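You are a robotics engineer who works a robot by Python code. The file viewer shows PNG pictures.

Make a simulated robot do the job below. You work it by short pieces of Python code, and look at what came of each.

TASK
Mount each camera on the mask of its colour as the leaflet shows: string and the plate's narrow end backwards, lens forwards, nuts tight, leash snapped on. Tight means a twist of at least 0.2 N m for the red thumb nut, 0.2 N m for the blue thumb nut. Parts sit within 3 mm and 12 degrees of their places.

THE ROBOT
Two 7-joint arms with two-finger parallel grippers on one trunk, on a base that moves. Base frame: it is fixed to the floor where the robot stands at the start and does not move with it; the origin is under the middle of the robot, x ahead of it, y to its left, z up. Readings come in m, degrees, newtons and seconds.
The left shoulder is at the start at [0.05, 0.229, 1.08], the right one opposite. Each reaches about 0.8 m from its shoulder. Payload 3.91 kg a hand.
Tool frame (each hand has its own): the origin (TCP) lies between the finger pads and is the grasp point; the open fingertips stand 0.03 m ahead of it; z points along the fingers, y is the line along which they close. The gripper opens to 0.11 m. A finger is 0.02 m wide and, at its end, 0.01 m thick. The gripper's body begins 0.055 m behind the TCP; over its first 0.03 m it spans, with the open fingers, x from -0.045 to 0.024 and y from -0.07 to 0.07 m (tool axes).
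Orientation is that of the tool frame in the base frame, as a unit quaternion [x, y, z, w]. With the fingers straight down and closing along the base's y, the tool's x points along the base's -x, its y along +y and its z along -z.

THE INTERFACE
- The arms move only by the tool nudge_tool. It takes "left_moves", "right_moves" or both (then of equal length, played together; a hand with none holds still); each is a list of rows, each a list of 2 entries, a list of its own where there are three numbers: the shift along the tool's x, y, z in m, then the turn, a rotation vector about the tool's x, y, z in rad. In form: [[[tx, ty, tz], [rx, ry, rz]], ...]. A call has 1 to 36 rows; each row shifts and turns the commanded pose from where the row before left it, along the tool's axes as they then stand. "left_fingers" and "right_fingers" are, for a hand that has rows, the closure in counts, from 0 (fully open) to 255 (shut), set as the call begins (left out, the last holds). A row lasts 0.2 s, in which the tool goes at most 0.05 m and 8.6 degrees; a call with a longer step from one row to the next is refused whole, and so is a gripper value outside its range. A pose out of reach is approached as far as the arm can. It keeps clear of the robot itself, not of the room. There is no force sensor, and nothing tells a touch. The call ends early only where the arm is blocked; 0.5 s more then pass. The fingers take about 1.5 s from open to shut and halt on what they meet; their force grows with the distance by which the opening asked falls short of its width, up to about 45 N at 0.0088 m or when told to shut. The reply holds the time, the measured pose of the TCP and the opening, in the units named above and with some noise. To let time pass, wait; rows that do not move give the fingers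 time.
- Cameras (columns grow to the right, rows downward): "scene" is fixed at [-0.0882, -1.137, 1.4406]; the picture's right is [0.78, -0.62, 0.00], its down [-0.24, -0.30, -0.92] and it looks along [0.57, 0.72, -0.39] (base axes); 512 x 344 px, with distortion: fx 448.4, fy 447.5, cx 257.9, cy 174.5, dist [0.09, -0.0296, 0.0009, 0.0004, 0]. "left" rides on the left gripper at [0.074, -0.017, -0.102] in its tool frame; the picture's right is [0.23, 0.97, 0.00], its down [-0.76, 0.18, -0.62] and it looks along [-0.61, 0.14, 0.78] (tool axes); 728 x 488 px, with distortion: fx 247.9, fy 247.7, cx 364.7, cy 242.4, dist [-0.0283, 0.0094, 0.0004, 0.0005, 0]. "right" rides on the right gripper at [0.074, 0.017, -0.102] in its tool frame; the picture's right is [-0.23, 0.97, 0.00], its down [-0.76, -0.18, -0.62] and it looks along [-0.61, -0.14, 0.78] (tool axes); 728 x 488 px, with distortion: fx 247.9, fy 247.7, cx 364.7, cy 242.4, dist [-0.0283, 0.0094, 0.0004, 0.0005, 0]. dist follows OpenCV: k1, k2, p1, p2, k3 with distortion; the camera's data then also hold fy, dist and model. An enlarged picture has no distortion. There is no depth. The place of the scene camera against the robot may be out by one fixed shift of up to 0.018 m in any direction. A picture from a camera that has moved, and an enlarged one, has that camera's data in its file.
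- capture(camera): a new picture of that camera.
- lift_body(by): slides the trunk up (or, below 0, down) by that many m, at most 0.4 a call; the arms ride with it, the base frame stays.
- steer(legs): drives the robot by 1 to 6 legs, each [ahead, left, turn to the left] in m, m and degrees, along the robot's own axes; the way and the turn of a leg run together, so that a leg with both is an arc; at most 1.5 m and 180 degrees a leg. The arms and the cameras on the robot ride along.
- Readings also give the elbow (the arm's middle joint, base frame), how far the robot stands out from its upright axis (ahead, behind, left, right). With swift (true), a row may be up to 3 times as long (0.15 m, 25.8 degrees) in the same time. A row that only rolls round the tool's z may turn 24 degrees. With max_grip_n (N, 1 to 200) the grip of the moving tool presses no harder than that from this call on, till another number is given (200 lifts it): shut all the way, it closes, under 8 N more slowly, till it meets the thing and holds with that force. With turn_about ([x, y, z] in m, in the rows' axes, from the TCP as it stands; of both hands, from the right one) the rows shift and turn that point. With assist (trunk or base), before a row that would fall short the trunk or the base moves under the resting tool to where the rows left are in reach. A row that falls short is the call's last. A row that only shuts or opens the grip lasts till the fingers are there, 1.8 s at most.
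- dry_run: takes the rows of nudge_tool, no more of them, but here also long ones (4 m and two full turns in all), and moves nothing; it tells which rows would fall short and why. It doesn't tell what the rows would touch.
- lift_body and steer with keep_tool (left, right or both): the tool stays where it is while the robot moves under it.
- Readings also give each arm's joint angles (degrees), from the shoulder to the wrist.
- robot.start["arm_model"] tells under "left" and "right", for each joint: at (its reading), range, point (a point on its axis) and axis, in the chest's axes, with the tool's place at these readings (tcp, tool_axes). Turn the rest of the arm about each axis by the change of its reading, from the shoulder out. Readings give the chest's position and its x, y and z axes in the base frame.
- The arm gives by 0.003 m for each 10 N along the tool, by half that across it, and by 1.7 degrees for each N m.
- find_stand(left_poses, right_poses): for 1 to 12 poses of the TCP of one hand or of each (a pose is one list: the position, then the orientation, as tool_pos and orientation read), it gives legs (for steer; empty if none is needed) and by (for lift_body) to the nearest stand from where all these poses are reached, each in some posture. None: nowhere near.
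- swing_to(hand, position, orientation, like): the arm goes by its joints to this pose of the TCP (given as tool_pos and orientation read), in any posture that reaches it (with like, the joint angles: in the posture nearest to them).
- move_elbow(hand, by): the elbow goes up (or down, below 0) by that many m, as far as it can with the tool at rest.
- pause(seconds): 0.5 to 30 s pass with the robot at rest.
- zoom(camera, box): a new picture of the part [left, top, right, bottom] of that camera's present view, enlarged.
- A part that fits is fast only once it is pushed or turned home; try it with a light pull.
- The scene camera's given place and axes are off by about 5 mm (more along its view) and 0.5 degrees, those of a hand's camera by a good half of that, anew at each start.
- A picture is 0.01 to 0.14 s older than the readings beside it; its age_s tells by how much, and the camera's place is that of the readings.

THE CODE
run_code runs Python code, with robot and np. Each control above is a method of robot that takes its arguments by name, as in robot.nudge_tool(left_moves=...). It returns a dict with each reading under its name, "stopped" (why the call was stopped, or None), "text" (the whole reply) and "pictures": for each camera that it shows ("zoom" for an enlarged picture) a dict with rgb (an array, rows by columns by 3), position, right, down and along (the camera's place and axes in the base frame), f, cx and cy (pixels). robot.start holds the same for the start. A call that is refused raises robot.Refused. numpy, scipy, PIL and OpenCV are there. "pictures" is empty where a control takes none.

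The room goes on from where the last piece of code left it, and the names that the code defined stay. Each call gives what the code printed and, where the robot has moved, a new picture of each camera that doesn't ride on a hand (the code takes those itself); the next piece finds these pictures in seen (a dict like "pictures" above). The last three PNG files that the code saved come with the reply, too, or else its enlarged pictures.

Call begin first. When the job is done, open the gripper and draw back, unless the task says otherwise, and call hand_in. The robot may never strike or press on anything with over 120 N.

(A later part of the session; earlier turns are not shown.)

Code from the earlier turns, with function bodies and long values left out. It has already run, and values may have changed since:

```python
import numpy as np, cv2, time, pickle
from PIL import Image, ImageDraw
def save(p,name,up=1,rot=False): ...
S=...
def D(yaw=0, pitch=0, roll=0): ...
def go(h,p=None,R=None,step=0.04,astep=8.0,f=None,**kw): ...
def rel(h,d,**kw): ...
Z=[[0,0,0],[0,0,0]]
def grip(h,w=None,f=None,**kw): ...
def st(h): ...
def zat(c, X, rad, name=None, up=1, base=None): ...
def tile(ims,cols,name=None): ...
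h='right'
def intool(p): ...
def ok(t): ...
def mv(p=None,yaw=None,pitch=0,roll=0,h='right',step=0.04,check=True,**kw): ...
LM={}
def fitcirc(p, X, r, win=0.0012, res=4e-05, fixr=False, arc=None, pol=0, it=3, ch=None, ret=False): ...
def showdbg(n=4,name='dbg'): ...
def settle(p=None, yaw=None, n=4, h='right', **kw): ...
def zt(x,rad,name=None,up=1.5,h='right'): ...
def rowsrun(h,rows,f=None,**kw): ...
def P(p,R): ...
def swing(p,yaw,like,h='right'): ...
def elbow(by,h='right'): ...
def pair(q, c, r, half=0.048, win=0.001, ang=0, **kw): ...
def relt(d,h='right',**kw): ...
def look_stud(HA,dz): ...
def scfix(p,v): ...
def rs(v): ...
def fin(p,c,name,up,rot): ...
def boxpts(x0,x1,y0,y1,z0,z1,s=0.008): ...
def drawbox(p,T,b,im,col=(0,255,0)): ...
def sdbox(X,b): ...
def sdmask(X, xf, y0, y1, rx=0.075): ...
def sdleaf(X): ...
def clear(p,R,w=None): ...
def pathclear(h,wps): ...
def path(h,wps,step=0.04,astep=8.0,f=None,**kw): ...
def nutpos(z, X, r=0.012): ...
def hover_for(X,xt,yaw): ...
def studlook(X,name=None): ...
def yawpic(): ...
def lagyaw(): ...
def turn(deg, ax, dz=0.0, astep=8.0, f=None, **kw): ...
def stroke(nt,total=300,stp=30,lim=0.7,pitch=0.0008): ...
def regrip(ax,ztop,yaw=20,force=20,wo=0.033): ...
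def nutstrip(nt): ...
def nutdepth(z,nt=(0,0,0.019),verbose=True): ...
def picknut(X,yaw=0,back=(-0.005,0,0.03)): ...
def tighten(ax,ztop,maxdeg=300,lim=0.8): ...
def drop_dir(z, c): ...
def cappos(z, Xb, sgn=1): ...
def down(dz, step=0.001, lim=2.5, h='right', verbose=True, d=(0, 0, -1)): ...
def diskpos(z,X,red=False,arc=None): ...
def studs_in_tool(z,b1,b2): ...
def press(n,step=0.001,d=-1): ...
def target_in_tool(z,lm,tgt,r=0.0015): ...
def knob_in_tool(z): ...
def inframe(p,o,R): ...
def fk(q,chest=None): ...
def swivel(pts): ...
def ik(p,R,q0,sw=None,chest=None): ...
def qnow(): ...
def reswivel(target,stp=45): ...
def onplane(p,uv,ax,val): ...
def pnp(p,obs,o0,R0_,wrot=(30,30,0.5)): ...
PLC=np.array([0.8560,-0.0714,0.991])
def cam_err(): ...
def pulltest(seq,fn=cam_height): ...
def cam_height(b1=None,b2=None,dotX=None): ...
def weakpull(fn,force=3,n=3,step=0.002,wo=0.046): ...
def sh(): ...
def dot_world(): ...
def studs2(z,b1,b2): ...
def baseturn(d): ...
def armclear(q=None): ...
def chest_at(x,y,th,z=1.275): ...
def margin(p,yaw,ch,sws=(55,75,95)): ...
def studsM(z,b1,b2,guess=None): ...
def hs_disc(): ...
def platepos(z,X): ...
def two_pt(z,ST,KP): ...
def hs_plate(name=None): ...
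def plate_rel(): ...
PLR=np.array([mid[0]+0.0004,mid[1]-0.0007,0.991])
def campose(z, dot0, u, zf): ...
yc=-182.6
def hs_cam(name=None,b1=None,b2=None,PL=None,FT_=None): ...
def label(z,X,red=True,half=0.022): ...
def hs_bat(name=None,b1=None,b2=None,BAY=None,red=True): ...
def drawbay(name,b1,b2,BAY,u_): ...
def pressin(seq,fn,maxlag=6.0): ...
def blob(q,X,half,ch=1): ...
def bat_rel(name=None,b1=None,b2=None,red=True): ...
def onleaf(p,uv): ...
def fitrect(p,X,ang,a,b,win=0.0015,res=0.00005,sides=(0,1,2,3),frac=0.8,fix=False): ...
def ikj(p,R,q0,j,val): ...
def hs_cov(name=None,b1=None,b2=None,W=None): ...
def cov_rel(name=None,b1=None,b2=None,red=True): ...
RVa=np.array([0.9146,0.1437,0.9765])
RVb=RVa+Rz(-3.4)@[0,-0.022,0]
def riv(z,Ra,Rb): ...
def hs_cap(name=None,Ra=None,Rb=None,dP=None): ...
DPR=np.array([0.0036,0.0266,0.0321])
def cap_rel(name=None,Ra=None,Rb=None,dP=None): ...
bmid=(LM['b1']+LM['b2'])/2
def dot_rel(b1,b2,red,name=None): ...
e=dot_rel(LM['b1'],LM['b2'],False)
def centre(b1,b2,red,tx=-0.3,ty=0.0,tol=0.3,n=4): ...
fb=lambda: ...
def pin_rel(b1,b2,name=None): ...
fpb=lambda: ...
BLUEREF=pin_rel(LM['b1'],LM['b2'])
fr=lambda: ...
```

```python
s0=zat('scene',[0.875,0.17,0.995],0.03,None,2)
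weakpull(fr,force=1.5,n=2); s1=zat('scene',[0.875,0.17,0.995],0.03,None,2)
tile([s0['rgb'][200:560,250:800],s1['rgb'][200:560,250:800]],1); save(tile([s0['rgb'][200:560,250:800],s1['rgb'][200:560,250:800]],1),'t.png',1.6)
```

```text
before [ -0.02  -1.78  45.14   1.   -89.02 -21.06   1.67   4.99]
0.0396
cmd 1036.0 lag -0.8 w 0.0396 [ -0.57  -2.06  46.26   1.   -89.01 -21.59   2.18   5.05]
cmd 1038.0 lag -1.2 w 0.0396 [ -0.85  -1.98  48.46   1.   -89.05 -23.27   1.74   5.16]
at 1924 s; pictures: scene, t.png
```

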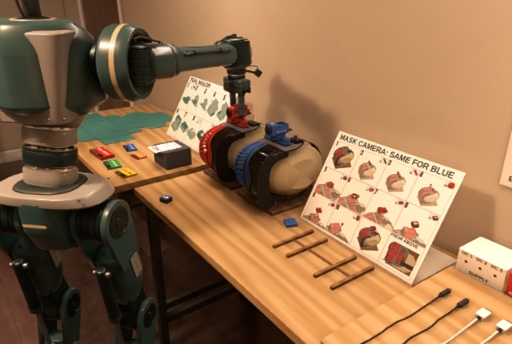

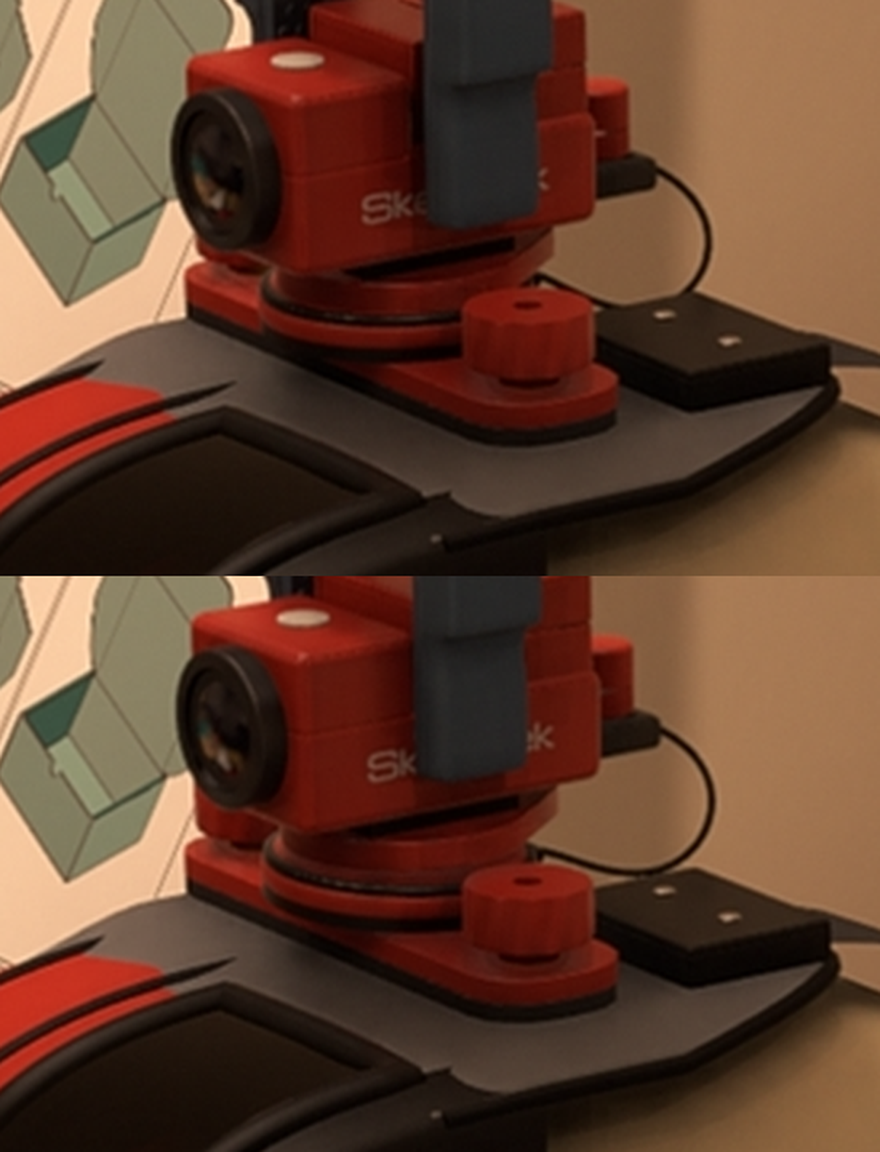

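```python
grip(h,0.0,max_grip_n=15); rowsrun(h,[Z]); print(fr().round(2))
relt([-0.0003,-0.0012,0]); s2=zat('scene',[0.875,0.17,0.995],0.03,None,2); print(fr().round(2))
rel(h,[0,0,0.007],step=0.002); s3=zat('scene',[0.875,0.17,0.995],0.03,None,2); print(dot_rel(LM['r1'],LM['r2'],True,'z1').round(2)); st(h)
save(tile([a['rgb'][230:500,330:720] for a in (s0,s1,s2,s3)],2),'t.png',1.8)
```

```text
[ -0.84  -1.88  47.99   1.   -89.06 -22.87   1.69   5.14]
[ -0.74  -0.39  48.73   1.   -89.06 -23.66   0.07   5.17]
[ -0.54  -1.2   55.63   1.   -89.08 -27.13  -0.25   5.34]
right p [0.8716 0.1731 1.0453] yaw 177.6 w 0.0396 err mm [ 0.46 -0.31  0.3 ] deg [0.12 0.11 0.19] q [90.4, 41.4, -98.3, 59.2, -85.4, 83.1, 60.1]
at 1926 s; pictures: scene, z1.png, t.png
```

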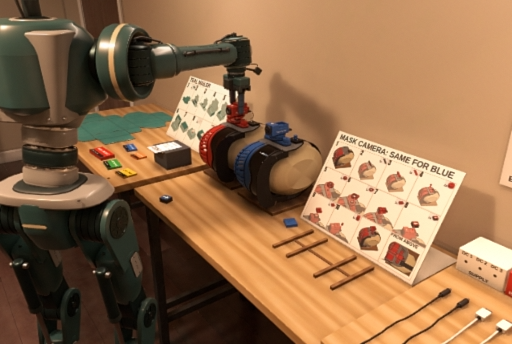

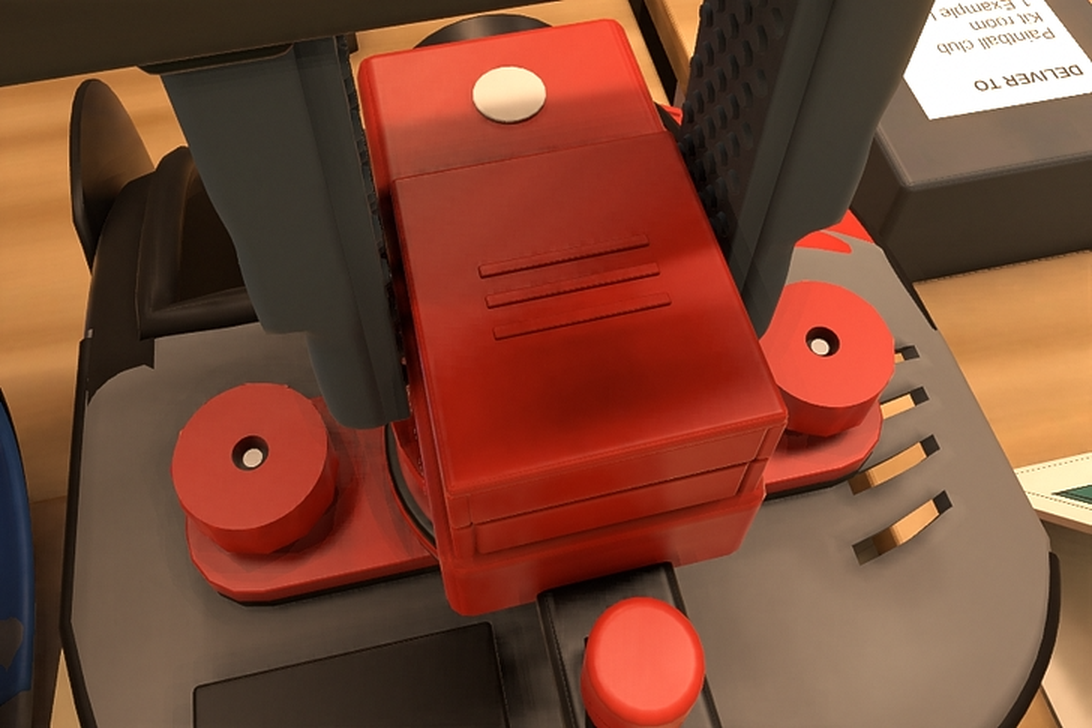

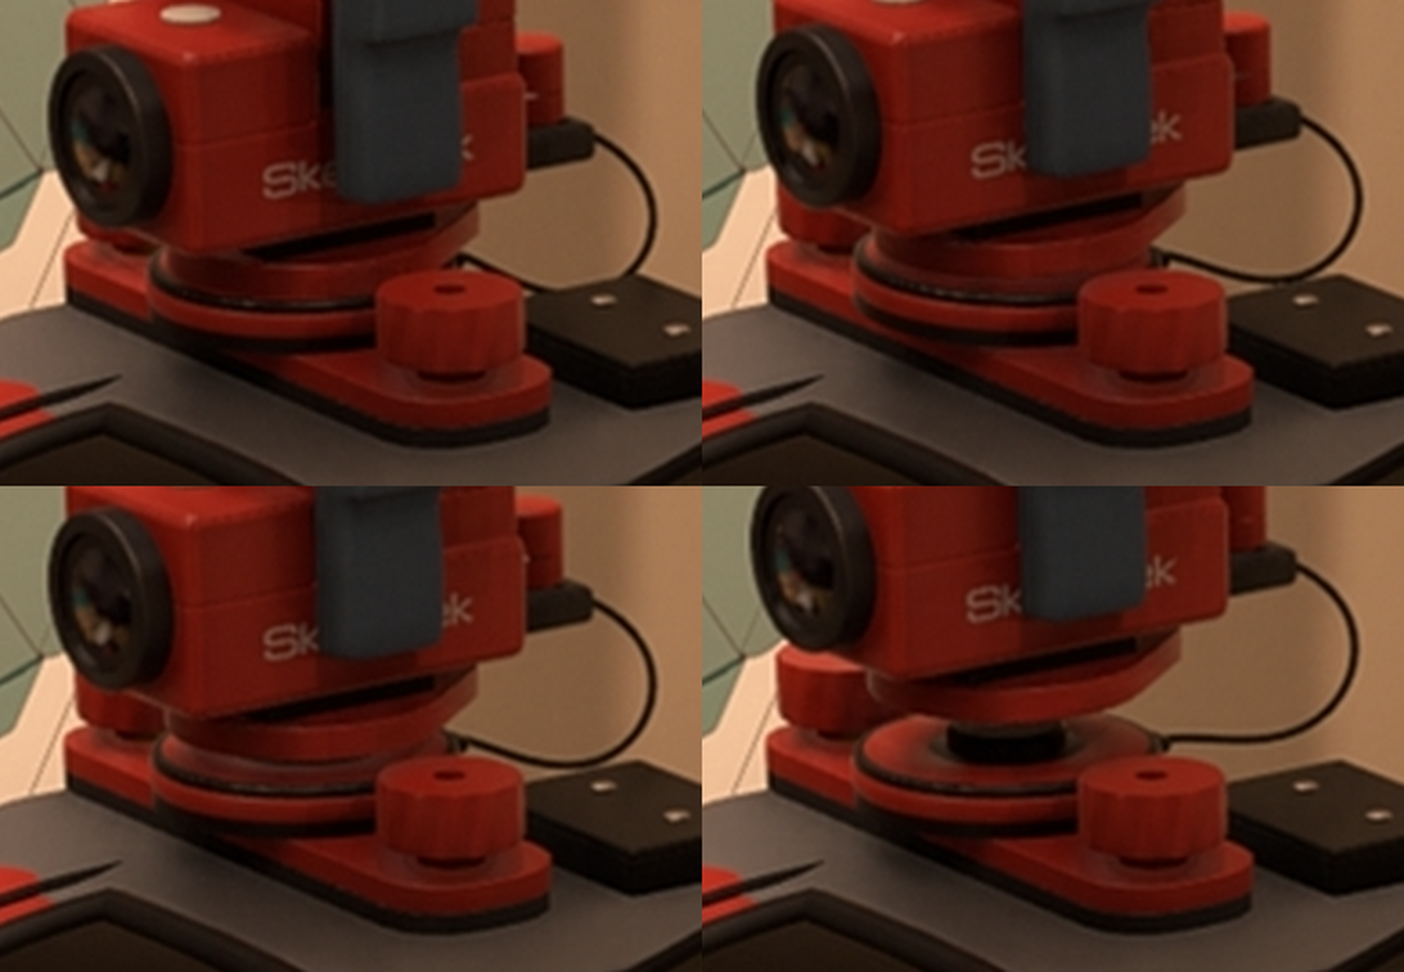

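```python
q=intool(S.z); c,A=blob(q,np.array([-0.022,0,0.002]),0.009,1); d=fitcirc(q,c,0.005,win=0.0005,pol=-1,ch=[0,1,1]); o_=q['position']; Dt=o_+(d[0]-o_)*0.005/d[1]; print(d,Dt*1000)
FT2=Dt+[0.0219,0,0.0404]; FT2[1]=0; print(FT2*1000)
f2=lambda: hs_cam(FT_=FT2)
rel(h,[0,0,-0.004],step=0.002); e=f2(); print(e.round(2))
for k in range(4):
    if np.hypot(e[0],e[1])<0.35: break
    relt([e[0]/1000*0.7,e[1]/1000*0.7,0]); e=f2(); print(e.round(2))
pressin([-1.5,-1.5,-1,-1,-1,-1,-1,-1,-1],f2,1.8); s4=zat('scene',[0.875,0.17,0.995],0.03,'z3',2)
```

```text
(array([-0.0211, -0.    ,  0.002 ]), np.float64(0.004997607247629477), np.float64(1.0)) [-21.1384  -0.0311   2.0499]
[ 0.7616  0.     42.4499]
[ -1.18  -0.58   7.77   1.   -89.07 -21.12  -0.05   5.  ]
[ -0.49   0.09   6.99   1.   -89.06 -21.11  -0.04   5.  ]
[  0.27  -0.21   7.62   1.   -89.08 -21.13  -0.03   5.  ]
cmd 1039.5 read 1040.1 lag 0.6 [  0.01   0.07   5.95   1.   -89.06 -21.12  -0.04   4.99]
cmd 1038.0 read 1038.2 lag 0.2 [ -0.11   0.04   4.15   1.   -89.06 -21.13  -0.06   5.  ]
cmd 1037.0 read 1037.0 lag 0.0 [ -0.24   0.02   3.52   1.   -89.06 -21.12  -0.03   4.99]
cmd 1036.0 read 1036.3 lag 0.3 [  0.41   0.61   2.58   1.   -89.06 -21.12  -0.02   4.99]
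cmd 1035.0 read 1034.4 lag -0.6 [  0.37   0.53   1.65   1.   -89.07 -21.1   -0.04   4.99]
cmd 1034.0 read 1032.7 lag -1.3 [  0.28   0.55   0.58   1.   -89.06 -21.1   -0.02   5.  ]
cmd 1033.0 read 1032.7 lag -0.3 [  0.25   0.55   0.54   1.   -89.05 -21.12  -0.03   5.  ]
cmd 1032.0 read 1032.8 lag 0.8 [  0.34   0.52   0.69   1.   -89.07 -21.12  -0.04   5.  ]
cmd 1031.0 read 1032.8 lag 1.8 [  0.34   0.53   0.67   1.   -89.08 -21.13  -0.05   5.  ]
at 1933 s; pictures: scene, z3.png
```

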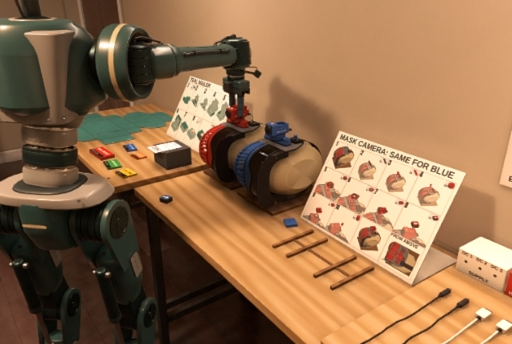

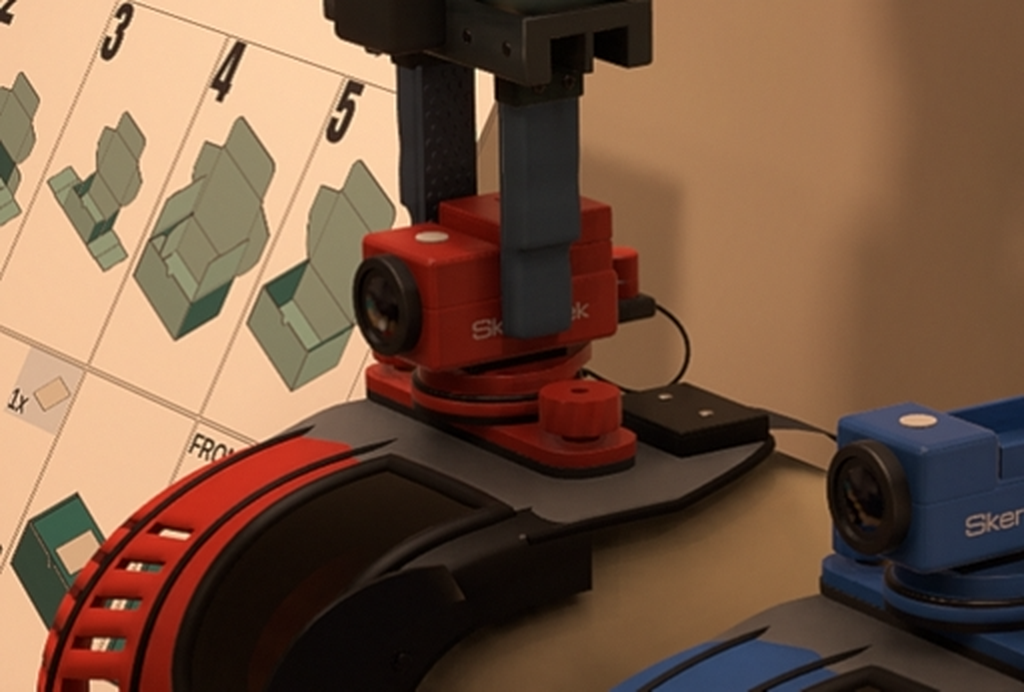

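```python
rel(h,[0,0,0.0012]); grip(h,0.055,max_grip_n=20); grip(h,0.0492); print(S.last['right_width'])
def studs_only(name=None,b1=None,b2=None):
    b1=LM['r1'] if b1 is None else b1; b2=LM['r2'] if b2 is None else b2
    z=zt([0.005,0,0.028],0.055,name); M,qq,an=studsM(z,b1,b2); S.z=z; return np.array([*(M*1000),qq,an])
def centre2(tx,ty,fn,tol=0.3,n=5):
    for k in range(n):
        e=fn(); d=np.array([e[0]-tx,e[1]-ty])
        if np.linalg.norm(d)<tol: break
        relt([d[0]*0.0007,d[1]*0.0007,0])
    print('centre',e.round(2)); return e
rel(h,[0,0,-0.006],step=0.003); e=centre2(-0.4,-0.3,studs_only); print(fr().round(2))
pressin([-2,-1.5,-1.5,-1],studs_only,2.5); print(studs_only('z1').round(2)); s4=zat('scene',[0.875,0.17,0.995],0.03,'z3',2)
```

```text
0.0509
centre [ -0.54   0.12  37.11   1.   -89.06]
[ -0.51   0.2   37.06   1.   -89.05 -21.89   0.28   5.  ]
cmd 1024.2 read 1025.2 lag 1.0 [  0.05  -0.85  35.04   1.   -89.04]
cmd 1022.7 read 1022.6 lag -0.1 [ -0.08  -0.96  33.88   1.   -89.08]
cmd 1021.2 read 1022.4 lag 1.2 [ -0.21  -0.92  32.64   1.   -89.07]
cmd 1020.2 read 1022.0 lag 1.8 [ -0.11  -0.79  32.28   1.   -89.02]
[ -0.11  -0.77  32.22   1.   -89.  ]
at 1940 s; pictures: scene, z1.png, z3.png
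```

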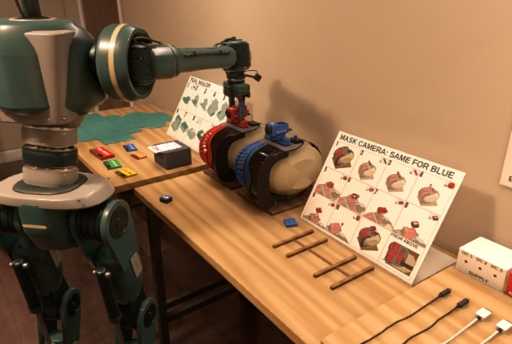

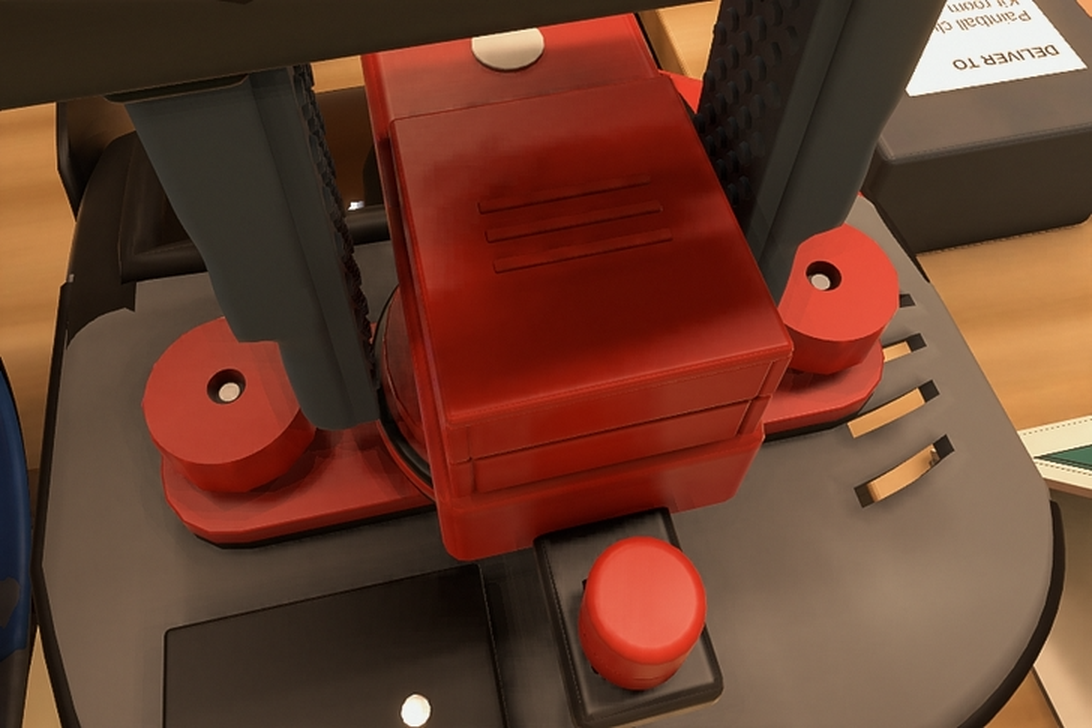

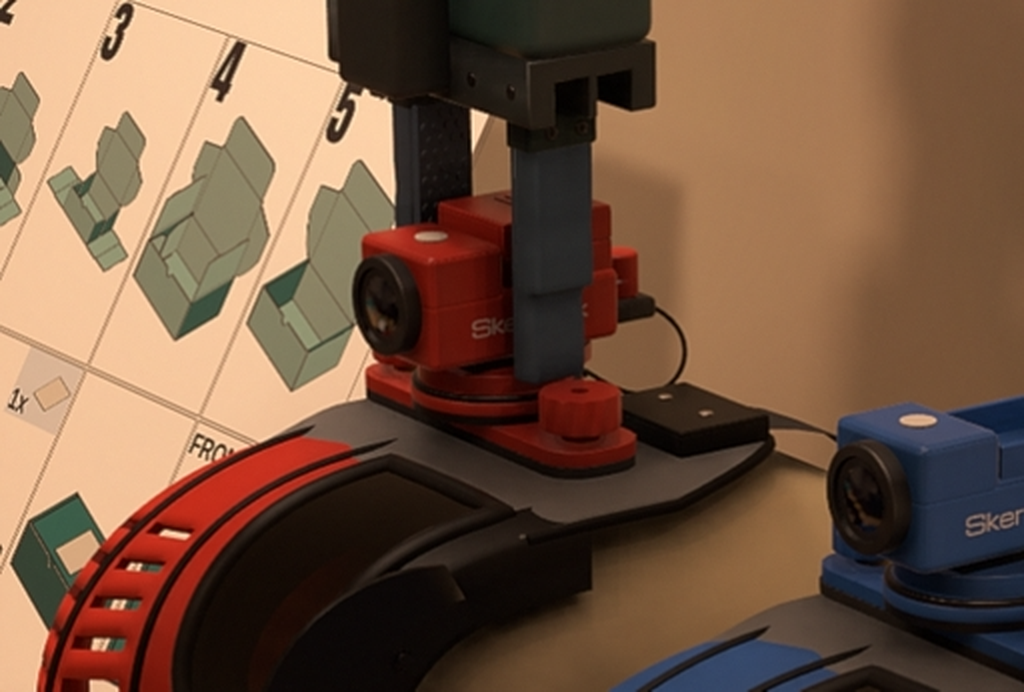

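```python
print(S.last['right_width']); rel(h,[0,0,0.0035]); grip(h,0.054); rowsrun(h,[Z]); grip(h,0.0487); rowsrun(h,[Z,Z]); print(S.last['right_width'])
e=centre2(-0.4,-0.25,studs_only,tol=0.25,n=6)
pressin([-1,-1,-1,-1,-1,-1,-1,-1],studs_only,2.5); print(S.last['right_width']); print(studs_only('z1').round(2)); s4=zat('scene',[0.875,0.17,0.995],0.03,'z3',2)
```

```text
0.0487
0.0486
centre [ -0.57  -0.2   34.32   1.   -89.05]
cmd 1022.7 read 1023.5 lag 0.8 [ -0.57  -0.21  34.33   1.   -89.05]
cmd 1021.7 read 1022.9 lag 1.2 [ -0.51  -0.27  33.37   1.   -89.08]
cmd 1020.7 read 1021.2 lag 0.5 [ -0.55  -0.25  32.28   1.   -89.07]
cmd 1019.7 read 1020.2 lag 0.5 [ -0.65  -0.29  30.96   1.   -89.06]
cmd 1018.7 read 1019.6 lag 0.9 [ -0.68  -0.3   29.86   1.   -89.05]
cmd 1017.7 read 1017.7 lag -0.0 [ -0.7   -0.33  28.77   1.   -89.04]
cmd 1016.7 read 1016.2 lag -0.5 [ -0.67  -0.32  27.87   1.   -89.06]
cmd 1015.7 read 1015.1 lag -0.6 [ -0.75  -0.35  26.66   1.   -89.05]
0.0486
[ -0.73  -0.33  26.61   1.   -89.06]
at 1946 s; pictures: scene, z1.png, z3.png
```

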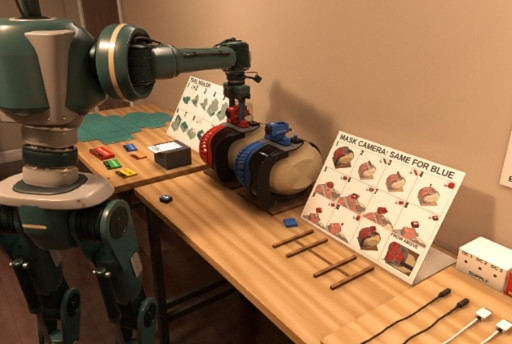

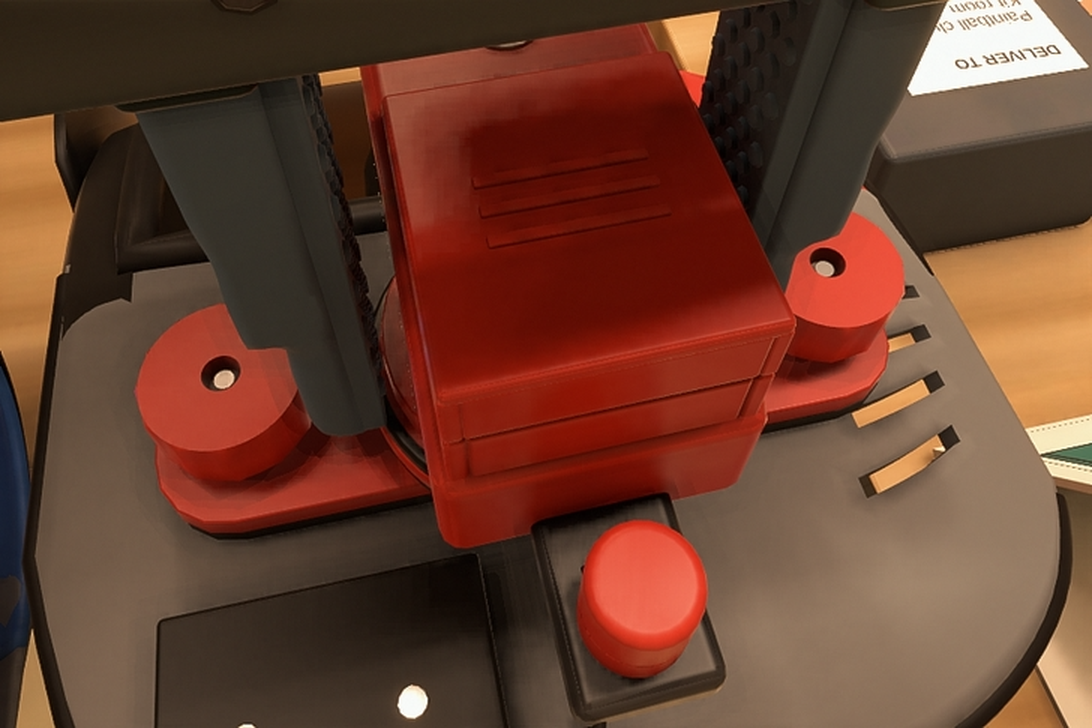

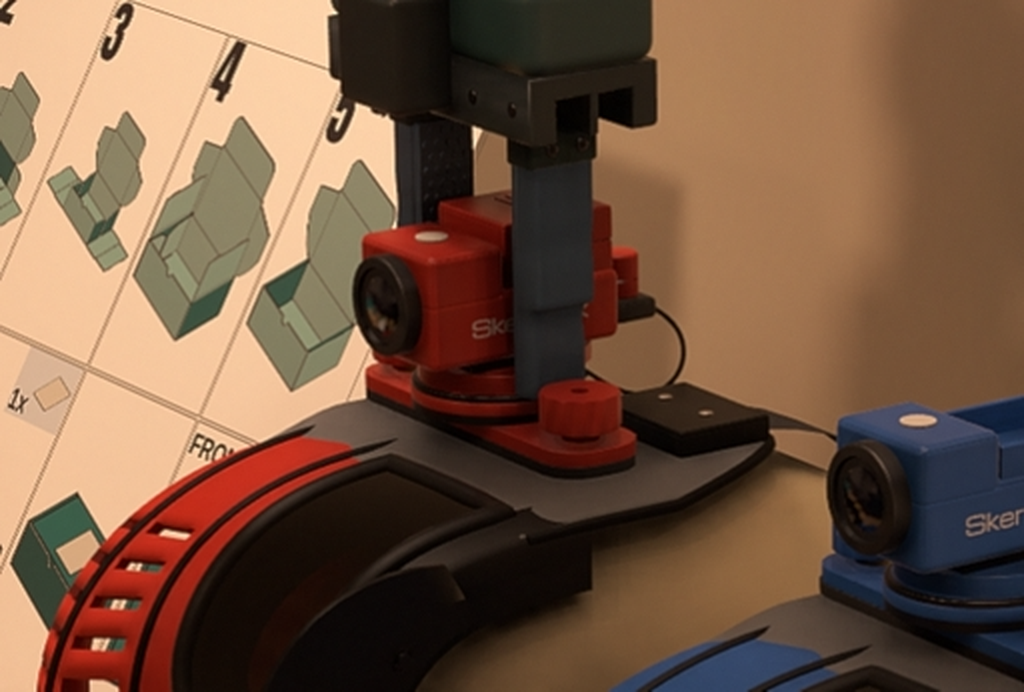

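```python
pressin([-1,-1,-1,-1,-1,-1,-1,-1],studs_only,6.0); print(S.last['right_width']); s5=zat('scene',[0.875,0.17,0.995],0.03,None,2)
save(tile([a['rgb'][230:500,330:720] for a in (s4,s5)],2),'t.png',1.8)
```

```text
cmd 1014.7 read 1014.8 lag 0.1 [ -0.68  -0.33  26.39   1.   -89.07]
cmd 1013.7 read 1014.8 lag 1.1 [ -0.69  -0.34  26.41   1.   -89.07]
cmd 1012.7 read 1014.8 lag 2.1 [ -0.68  -0.34  26.37   1.   -89.07]
cmd 1011.7 read 1014.7 lag 3.0 [ -0.68  -0.32  26.31   1.   -89.07]
cmd 1010.7 read 1014.7 lag 4.0 [ -0.68  -0.33  26.31   1.   -89.08]
cmd 1009.7 read 1014.7 lag 5.0 [ -0.7   -0.33  26.27   1.   -89.08]
cmd 1008.7 read 1014.7 lag 6.0 [ -0.7   -0.34  26.25   1.   -89.08]
cmd 1007.7 read 1014.6 lag 6.9 [ -0.7   -0.32  26.21   1.   -89.08]
0.0486
at 1950 s; pictures: scene, t.png
```

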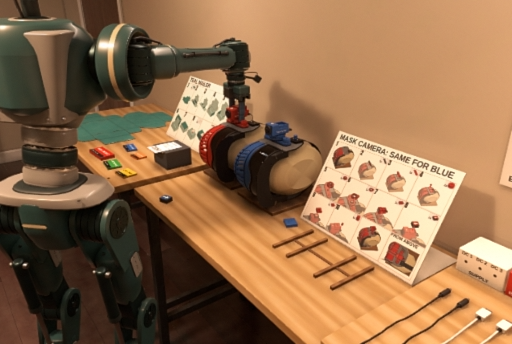

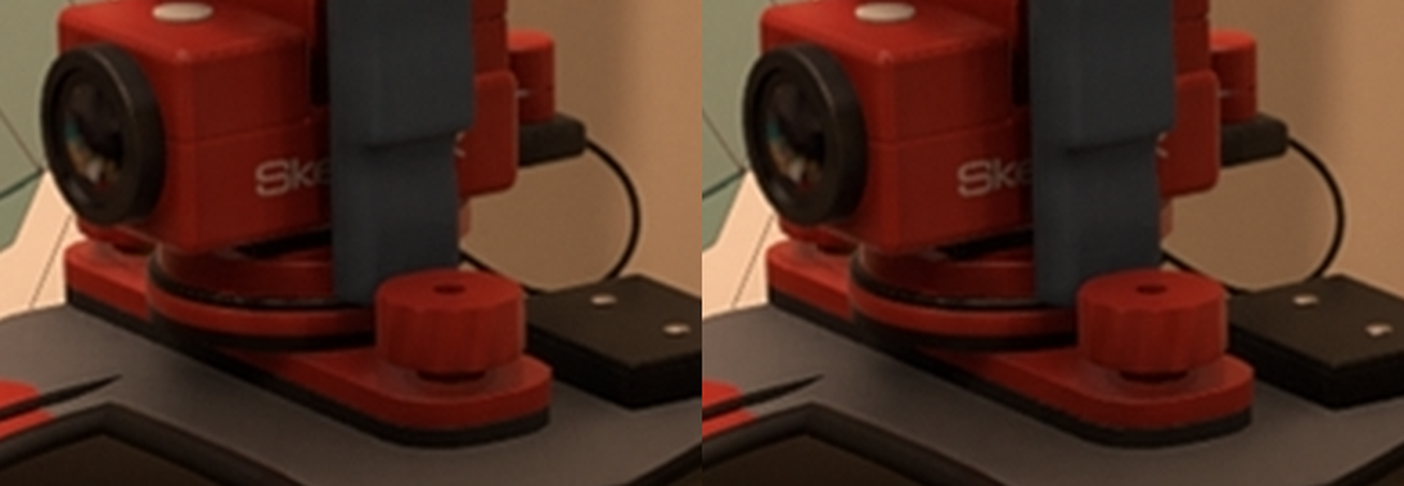

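```python
pulltest([-1,-1,-1,3,3,2,1,1],studs_only)
rel(h,[0,0,0.010],step=0.003); grip(h,0.0428); rowsrun(h,[Z,Z]); print(S.last['right_width']); print(fr().round(2))
e=centre2(-0.3,-0.2,studs_only,tol=0.4)
pressin([-1.5,-1.5,-1,-1,-1,-1,-1,-1,-1,-1,-1,-1],studs_only,6.0)
```

```text
cmd 1006.7 read 1014.6 lag 7.9 [ -0.69  -0.32  26.2    1.   -89.08]
cmd 1005.7 read 1014.6 lag 8.9 [ -0.67  -0.33  26.16   1.   -89.12]
cmd 1004.7 read 1014.6 lag 9.9 [ -0.67  -0.31  26.14   1.   -89.09]
cmd 1007.7 read 1014.6 lag 6.9 [ -0.66  -0.32  26.13   1.   -89.11]
cmd 1010.7 read 1014.7 lag 4.0 [ -0.68  -0.32  26.22   1.   -89.1 ]
cmd 1012.7 read 1014.7 lag 2.0 [ -0.65  -0.31  26.24   1.   -89.15]
cmd 1013.7 read 1014.7 lag 1.0 [ -0.63  -0.27  26.29   1.   -89.09]
cmd 1014.7 read 1014.8 lag 0.1 [ -0.62  -0.29  26.34   1.   -89.09]
0.0428
[ -0.12  -0.02  35.92   1.   -89.07 -21.89   0.29   5.  ]
centre [ -0.1   -0.04  35.91   1.   -89.07]
cmd 1023.2 read 1022.9 lag -0.3 [ -0.14  -0.1   33.9    1.   -89.07]
cmd 1021.7 read 1020.9 lag -0.8 [ -0.05  -0.07  32.87   1.   -89.07]
cmd 1020.7 read 1020.4 lag -0.3 [ -0.08  -0.05  32.45   1.   -89.07]
cmd 1019.7 read 1020.4 lag 0.7 [ -0.1   -0.09  32.42   1.   -89.08]
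cmd 1018.7 read 1020.7 lag 2.0 [ -0.36  -0.5   32.67   1.   -89.08]
cmd 1017.7 read 1020.6 lag 2.9 [ -0.4   -0.47  32.63   1.   -89.11]
cmd 1016.7 read 1020.6 lag 3.9 [ -0.39  -0.5   32.6    1.   -89.09]
cmd 1015.7 read 1020.5 lag 4.8 [ -0.4   -0.48  32.51   1.   -89.15]
cmd 1014.7 read 1020.5 lag 5.8 [ -0.38  -0.47  32.54   1.   -89.1 ]
cmd 1013.7 read 1020.5 lag 6.8 [ -0.38  -0.45  32.51   1.   -89.12]
at 1961 s; pictures: scene, 5245_zoom.png, 5248_zoom.png, 5251_zoom.png
```

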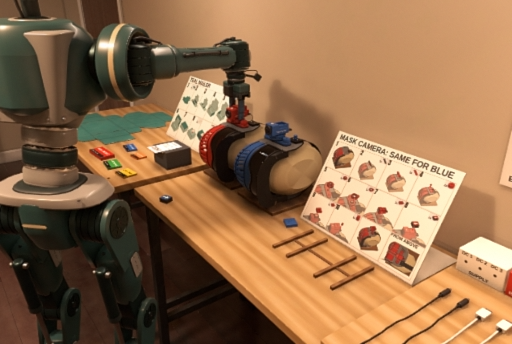

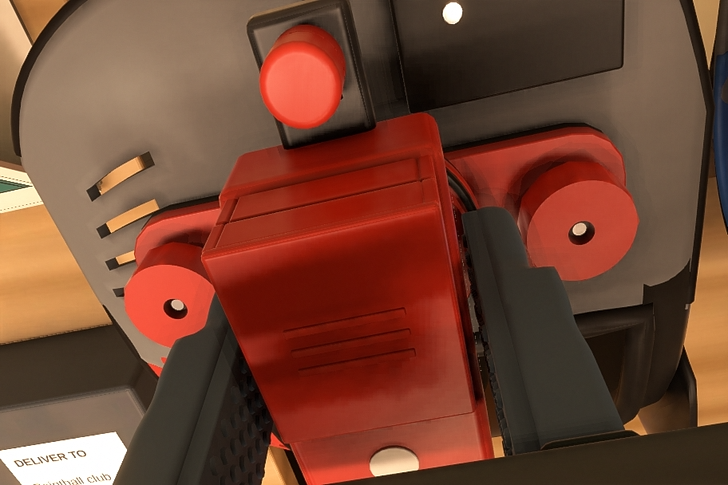

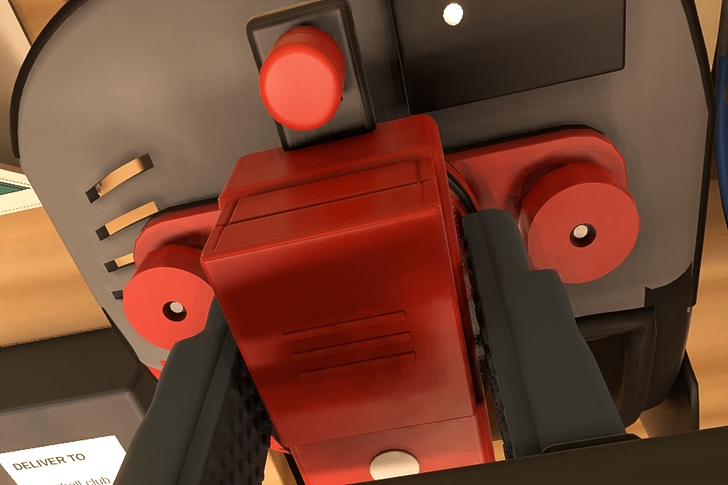

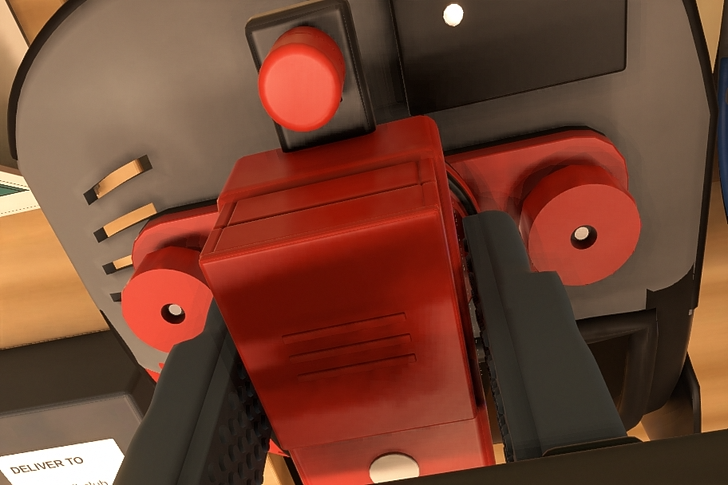

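```python
rel(h,[0,0,0.007],step=0.0035); rel(h,[0,0,0.013],step=0.005); s0=zat('scene',[0.875,0.17,0.995],0.03,None,2)
weakpull(fr,force=1.2,n=3); s1=zat('scene',[0.875,0.17,0.995],0.03,None,2)
save(tile([a['rgb'][230:500,330:720] for a in (s0,s1)],2),'t.png',1.8)
```

```text
before [ -0.12  -0.34  44.4    1.   -89.07 -21.8    0.7    5.02]
0.0398
cmd 1035.7 lag -2.6 w 0.0400 [ -0.5   -0.6   44.61   1.   -89.1  -21.75   0.83   5.02]
cmd 1037.7 lag 0.5 w 0.0400 [ -0.85  -0.6   48.03   1.   -89.17 -21.77   0.8    5.02]
cmd 1039.7 lag -0.5 w 0.0400 [ -1.05  -0.6   50.34   1.   -89.13 -21.69   0.84   5.02]
at 1967 s; pictures: scene, t.png
```

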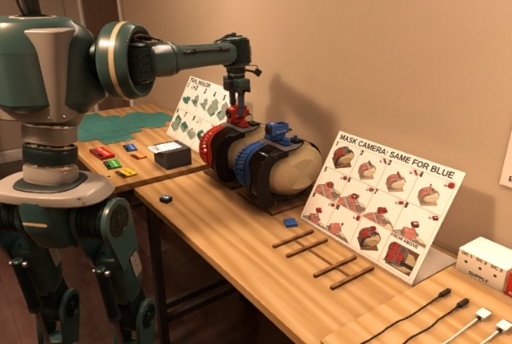

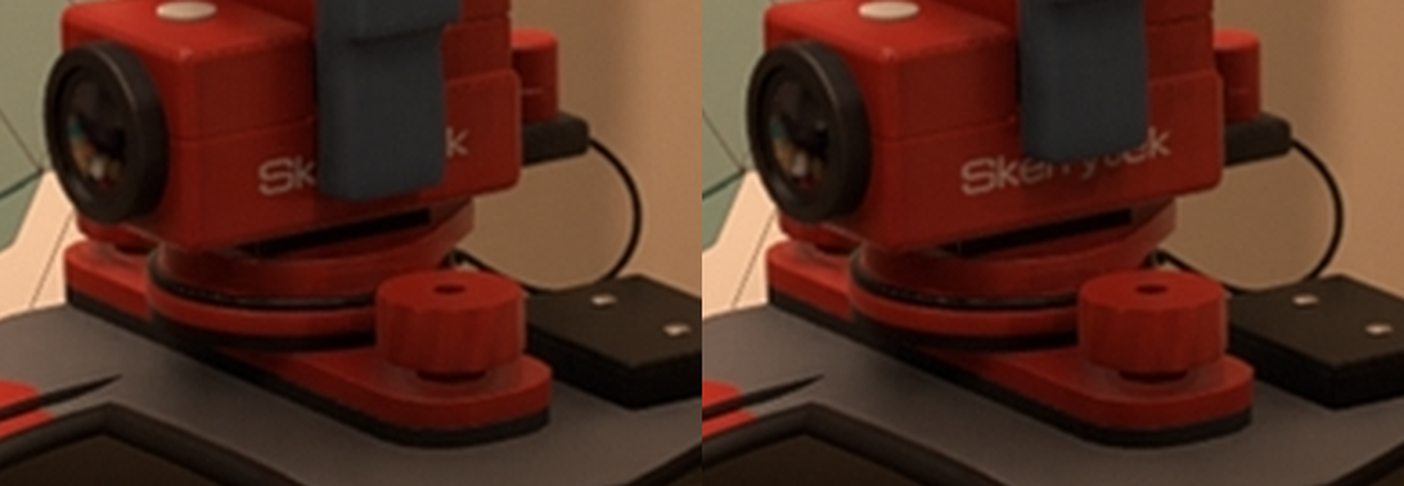

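```python
grip(h,0.05); rowsrun(h,[Z]); grip(h,0.05,max_grip_n=20); rel(h,[0,0,0.04],step=0.01); S.free=True; S.n[h]=2
settle([PLR[0]+0.01,PLR[1],1.08],yc,n=2); REDREF=fr(); print(REDREF.round(2))
grip(h,0.022); S.minclear=0.002; mv([0.90,0.171,1.085],yc); mv([0.9205,0.1705,1.08],yc,step=0.01); settle([0.9205,0.1705,1.058],yc,n=2,step=0.01)
e=cap_rel(); print(e.round(2)); z=zt([0,0.012,0.045],0.036); A,qq,dz=riv(z,RVa,RVb); c=A+S.cmd[h][1].T@DPR; print(c*1000)
S.free=False; relt([c[0]+0.0023+e[2]/1000,c[1]+e[3]/1000,0]); go(h,[*S.cmd[h][0][:2],1.040],None,step=0.006)
weakpull(cap_rel,force=1.0,n=2); z=zt([0.0,0,0.035],0.025,'z1',1); s=zat('scene',[0.915,0.16,1.01],0.03,'z3',1.5)
```

```text
[-10.51   0.07  90.97   1.   -89.14 -21.64   0.83   5.  ]
[80.41  0.98 -0.05 -0.18  1.  ]
[-2.195  -0.1457 48.2781]
before [62.56  0.96 -0.03 -0.09  1.  ]
0.0123
cmd 1042.0 lag -3.1 w 0.0123 [62.7   0.98 -0.27 -0.14  0.9 ]
cmd 1044.0 lag -1.6 w 0.0121 [65.57  0.98 -0.35 -0.09  0.88]
at 1982 s; pictures: scene, z1.png, z3.png
```

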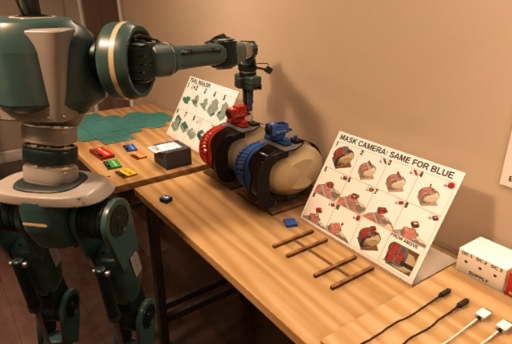

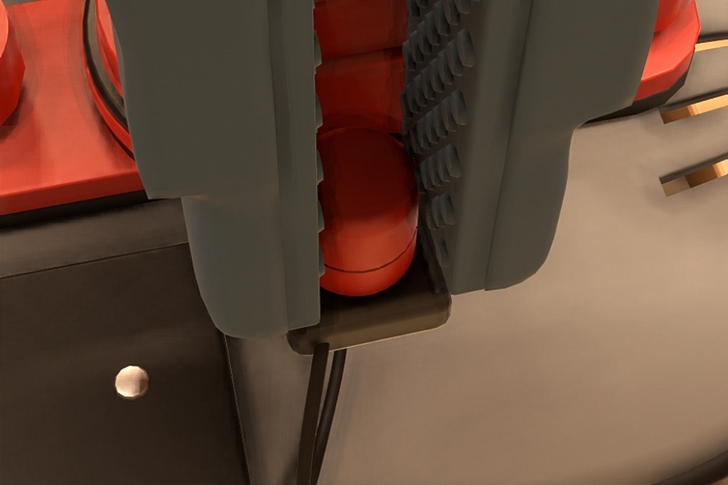

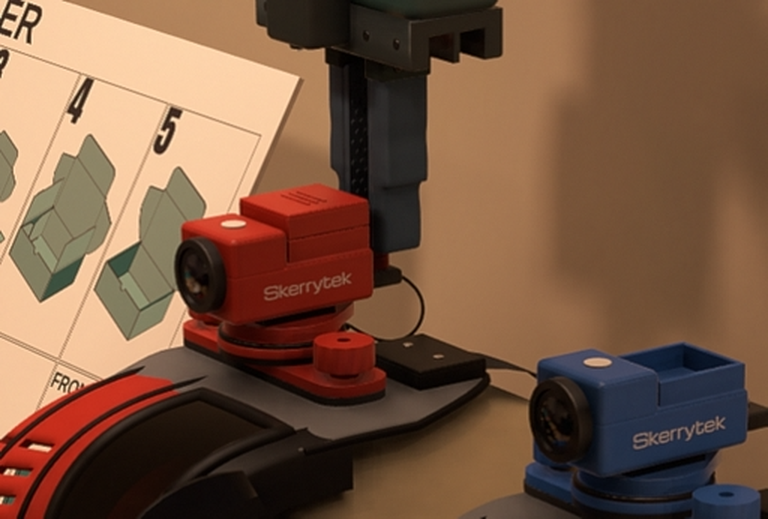

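```python
grip(h,0.022); rowsrun(h,[Z]); print(cap_rel().round(2)); grip(h,0.022,max_grip_n=20)
rel(h,[0,0,0.02],step=0.007); S.free=True; S.n[h]=2; mv([0.919,0.171,1.085],yc); mv([0.90,0.172,1.085],yc); S.minclear=0.005; grip(h,0.05)
settle([PLR[0]+0.01,PLR[1],1.08],yc,n=2); print(fr().round(2),REDREF.round(2))
grip(h,0.042); mv([0.84,0.17,1.11],yc); mv([0.62,0.15,1.06],-100); print(armclear(),swivel(fk(qnow())[2])); st(h)
mv([0.543,0.146,0.93],-72); settle([0.543,0.146,0.835],-72,n=2); st(h); print(armclear(),swivel(fk(qnow())[2]))
z=zat(h,[0.5417,0.1461,0.7763],0.035,'z1',1.5); b=label(z,[0.5417,0.1461,0.7763],red=False,half=0.026); print(b); showdbg(1)
```

```text
[66.87  0.97 -0.13 -0.08  1.  ]
[-10.33   0.62  91.1    1.   -89.22 -21.67   0.89   5.  ] [-10.51   0.07  90.97   1.   -89.14 -21.64   0.83   5.  ]
0.2 84.54191323956175
right p [0.6199 0.1498 1.0596] yaw -100.0 w 0.0422 err mm [-0.08 -0.17 -0.33] deg [ 0.04 -0.34  0.02] q [95.1, 54.6, -99.9, 122.2, -91.0, 83.7, 27.5]
right p [0.5437 0.1465 0.8355] yaw -71.9 w 0.0422 err mm [0.52 0.37 0.38] deg [-0.12 -0.02  0.1 ] q [69.1, 40.2, -115.8, 113.0, -123.4, 62.9, 16.9]
0.109 80.30109000350917
(array([0.5417, 0.146 , 0.7763]), np.float64(108.04452824791366), 28.287319946289063, 24.297256469726562)
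at 1997 s; pictures: scene, z1.png, dbg.png
```

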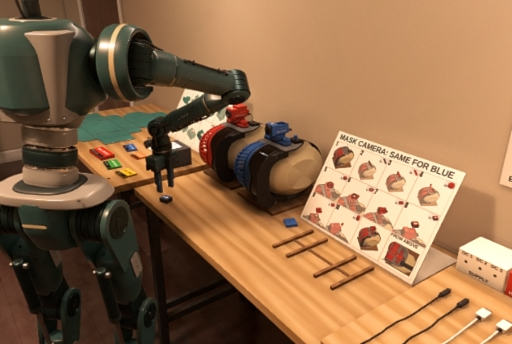

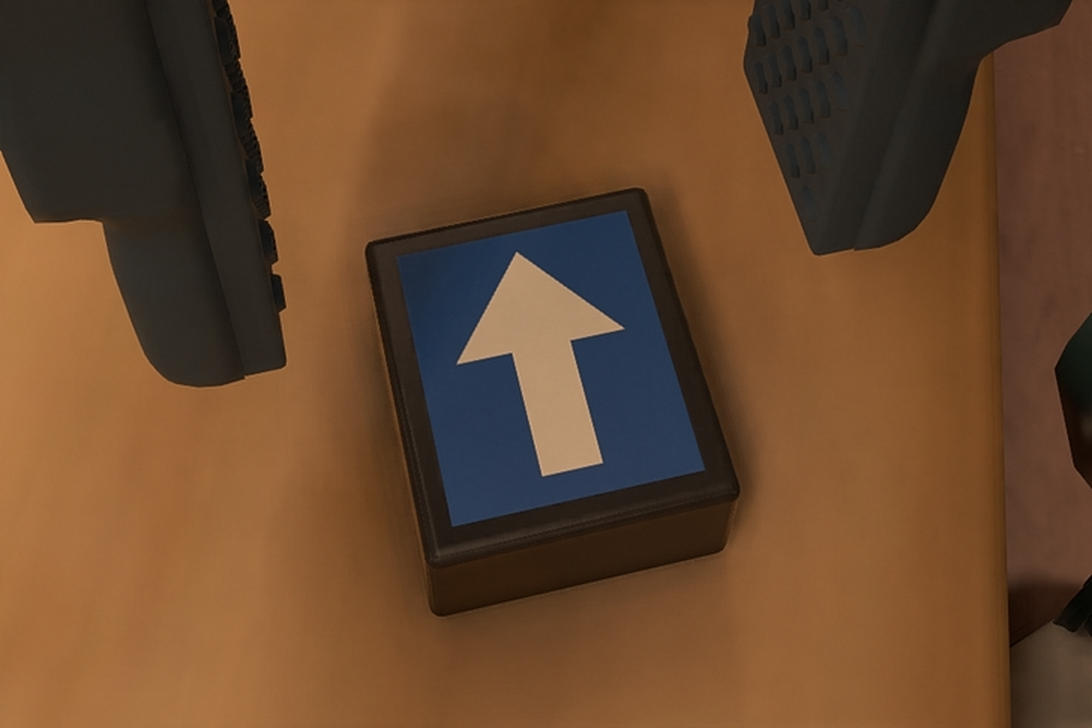

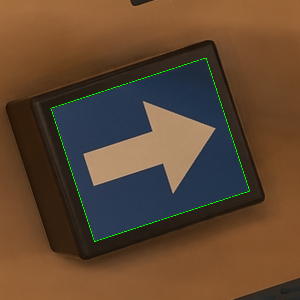

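```python
BP=b[0]; yb=b[1]-180
mv([BP[0],BP[1],0.815],yb); lag=down(0.0137,step=0.00274,lim=2.6); assert lag<2.6
print(grip(h,0.0,max_grip_n=30)); rowsrun(h,[Z,Z]); st(h)
rel(h,[0,0,0.012],step=0.004); S.free=True; S.n[h]=2; rel(h,[0,0,0.04],step=0.015); rowsrun(h,[Z])
z=zt([0,0,0.028],0.035); L=label(intool(z),[0,0,0.025],red=False); print(L); o_=intool(z)['position']; k=o_[1]/(o_[1]-L[0][1]); print('by y',o_+(L[0]-o_)*k,'by size',o_+(L[0]-o_)*28.25/L[2])
Rb=D(-182.38); BAYB=bmid+Rb@np.array([0.01252,-0.00033,0]); BAYB[2]=1.0177; PINB=bmid+Rb@np.array([0.0472,0.0,0]); PINB[2]=1.0085; uB=np.array([np.cos(np.radians(177.1)),np.sin(np.radians(177.1)),0]); print(BAYB,PINB)
mv([0.57,0.13,0.95],-90,step=0.03); mv([0.66,0.06,1.10],-130,step=0.03); print(armclear(),swivel(fk(qnow())[2])); mv([0.80,-0.06,1.12],-182.9,step=0.03); print(armclear(),swivel(fk(qnow())[2])); st(h)
```

```text
z:lag 812.4:-1.2 809.7:-1.2 806.9:-1.0 804.2:0.0 801.4:0.9 | err [0.8 0.  0.9] [ 0.04 -0.06 -0.  ]
0.0291
right p [0.5421 0.146  0.8022] yaw -72.0 w 0.0287 err mm [0.7  0.14 0.76] deg [ 0.2  -0.03 -0.  ] q [65.1, 38.0, -116.8, 107.5, -126.4, 59.1, 16.9]
(array([0.0007, 0.0002, 0.025 ]), np.float64(0.0), 28.05, 24.05)
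by y [0.0001 0.     0.026 ] by size [0.0001 0.     0.0259]
[ 0.8682 -0.0715  1.0177] [ 0.9029 -0.0733  1.0085]
0.225 89.73191651034588
0.212 94.09807768927396
right p [ 0.8003 -0.0609  1.1204] yaw 176.8 w 0.0287 err mm [ 0.25 -0.75  0.33] deg [ 0.2   0.19 -0.26] q [95.6, 86.5, -88.9, 100.9, -88.2, 96.4, 57.7]
at 2009 s; pictures: scene, 5361_zoom.png
```

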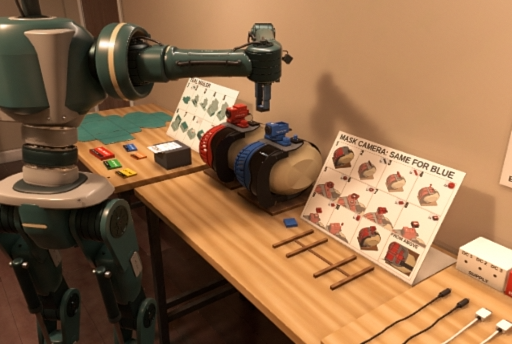

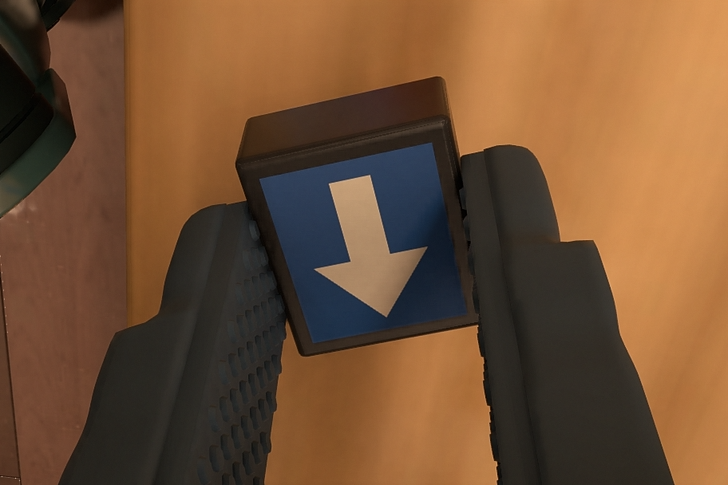

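```python
BT=np.array([0.0003,0.0,0.0257]); ycb=-182.9; pb=hover_for(BAYB,BT+[0,0,0.0163],ycb); print(pb)
mv(pb+[0,0,0.05],ycb,step=0.02); settle(pb+[0,0,0.018],ycb); st(h)
fbat=lambda name=None: hs_bat(name,LM['b1'],LM['b2'],BAYB,False)
print(fbat('z1').round(2)); drawbay('z1',LM['b1'],LM['b2'],BAYB,uB)
im=np.asarray(Image.open('z1.png')); save(im[200:620,330:780],'z1.png',2)
```

```text
[ 0.8679 -0.0715  1.0597]
right p [ 0.8671 -0.0724  1.0776] yaw 177.5 w 0.0287 err mm [-0.82 -0.92 -0.1 ] deg [-0.12 -0.11  0.38] q [89.3, 79.4, -90.7, 82.8, -90.1, 88.6, 46.0]
[ -0.21  -0.57  17.81   1.   -89.25   0.45   0.05  28.15]
at 2013 s; pictures: scene, z1.png
```

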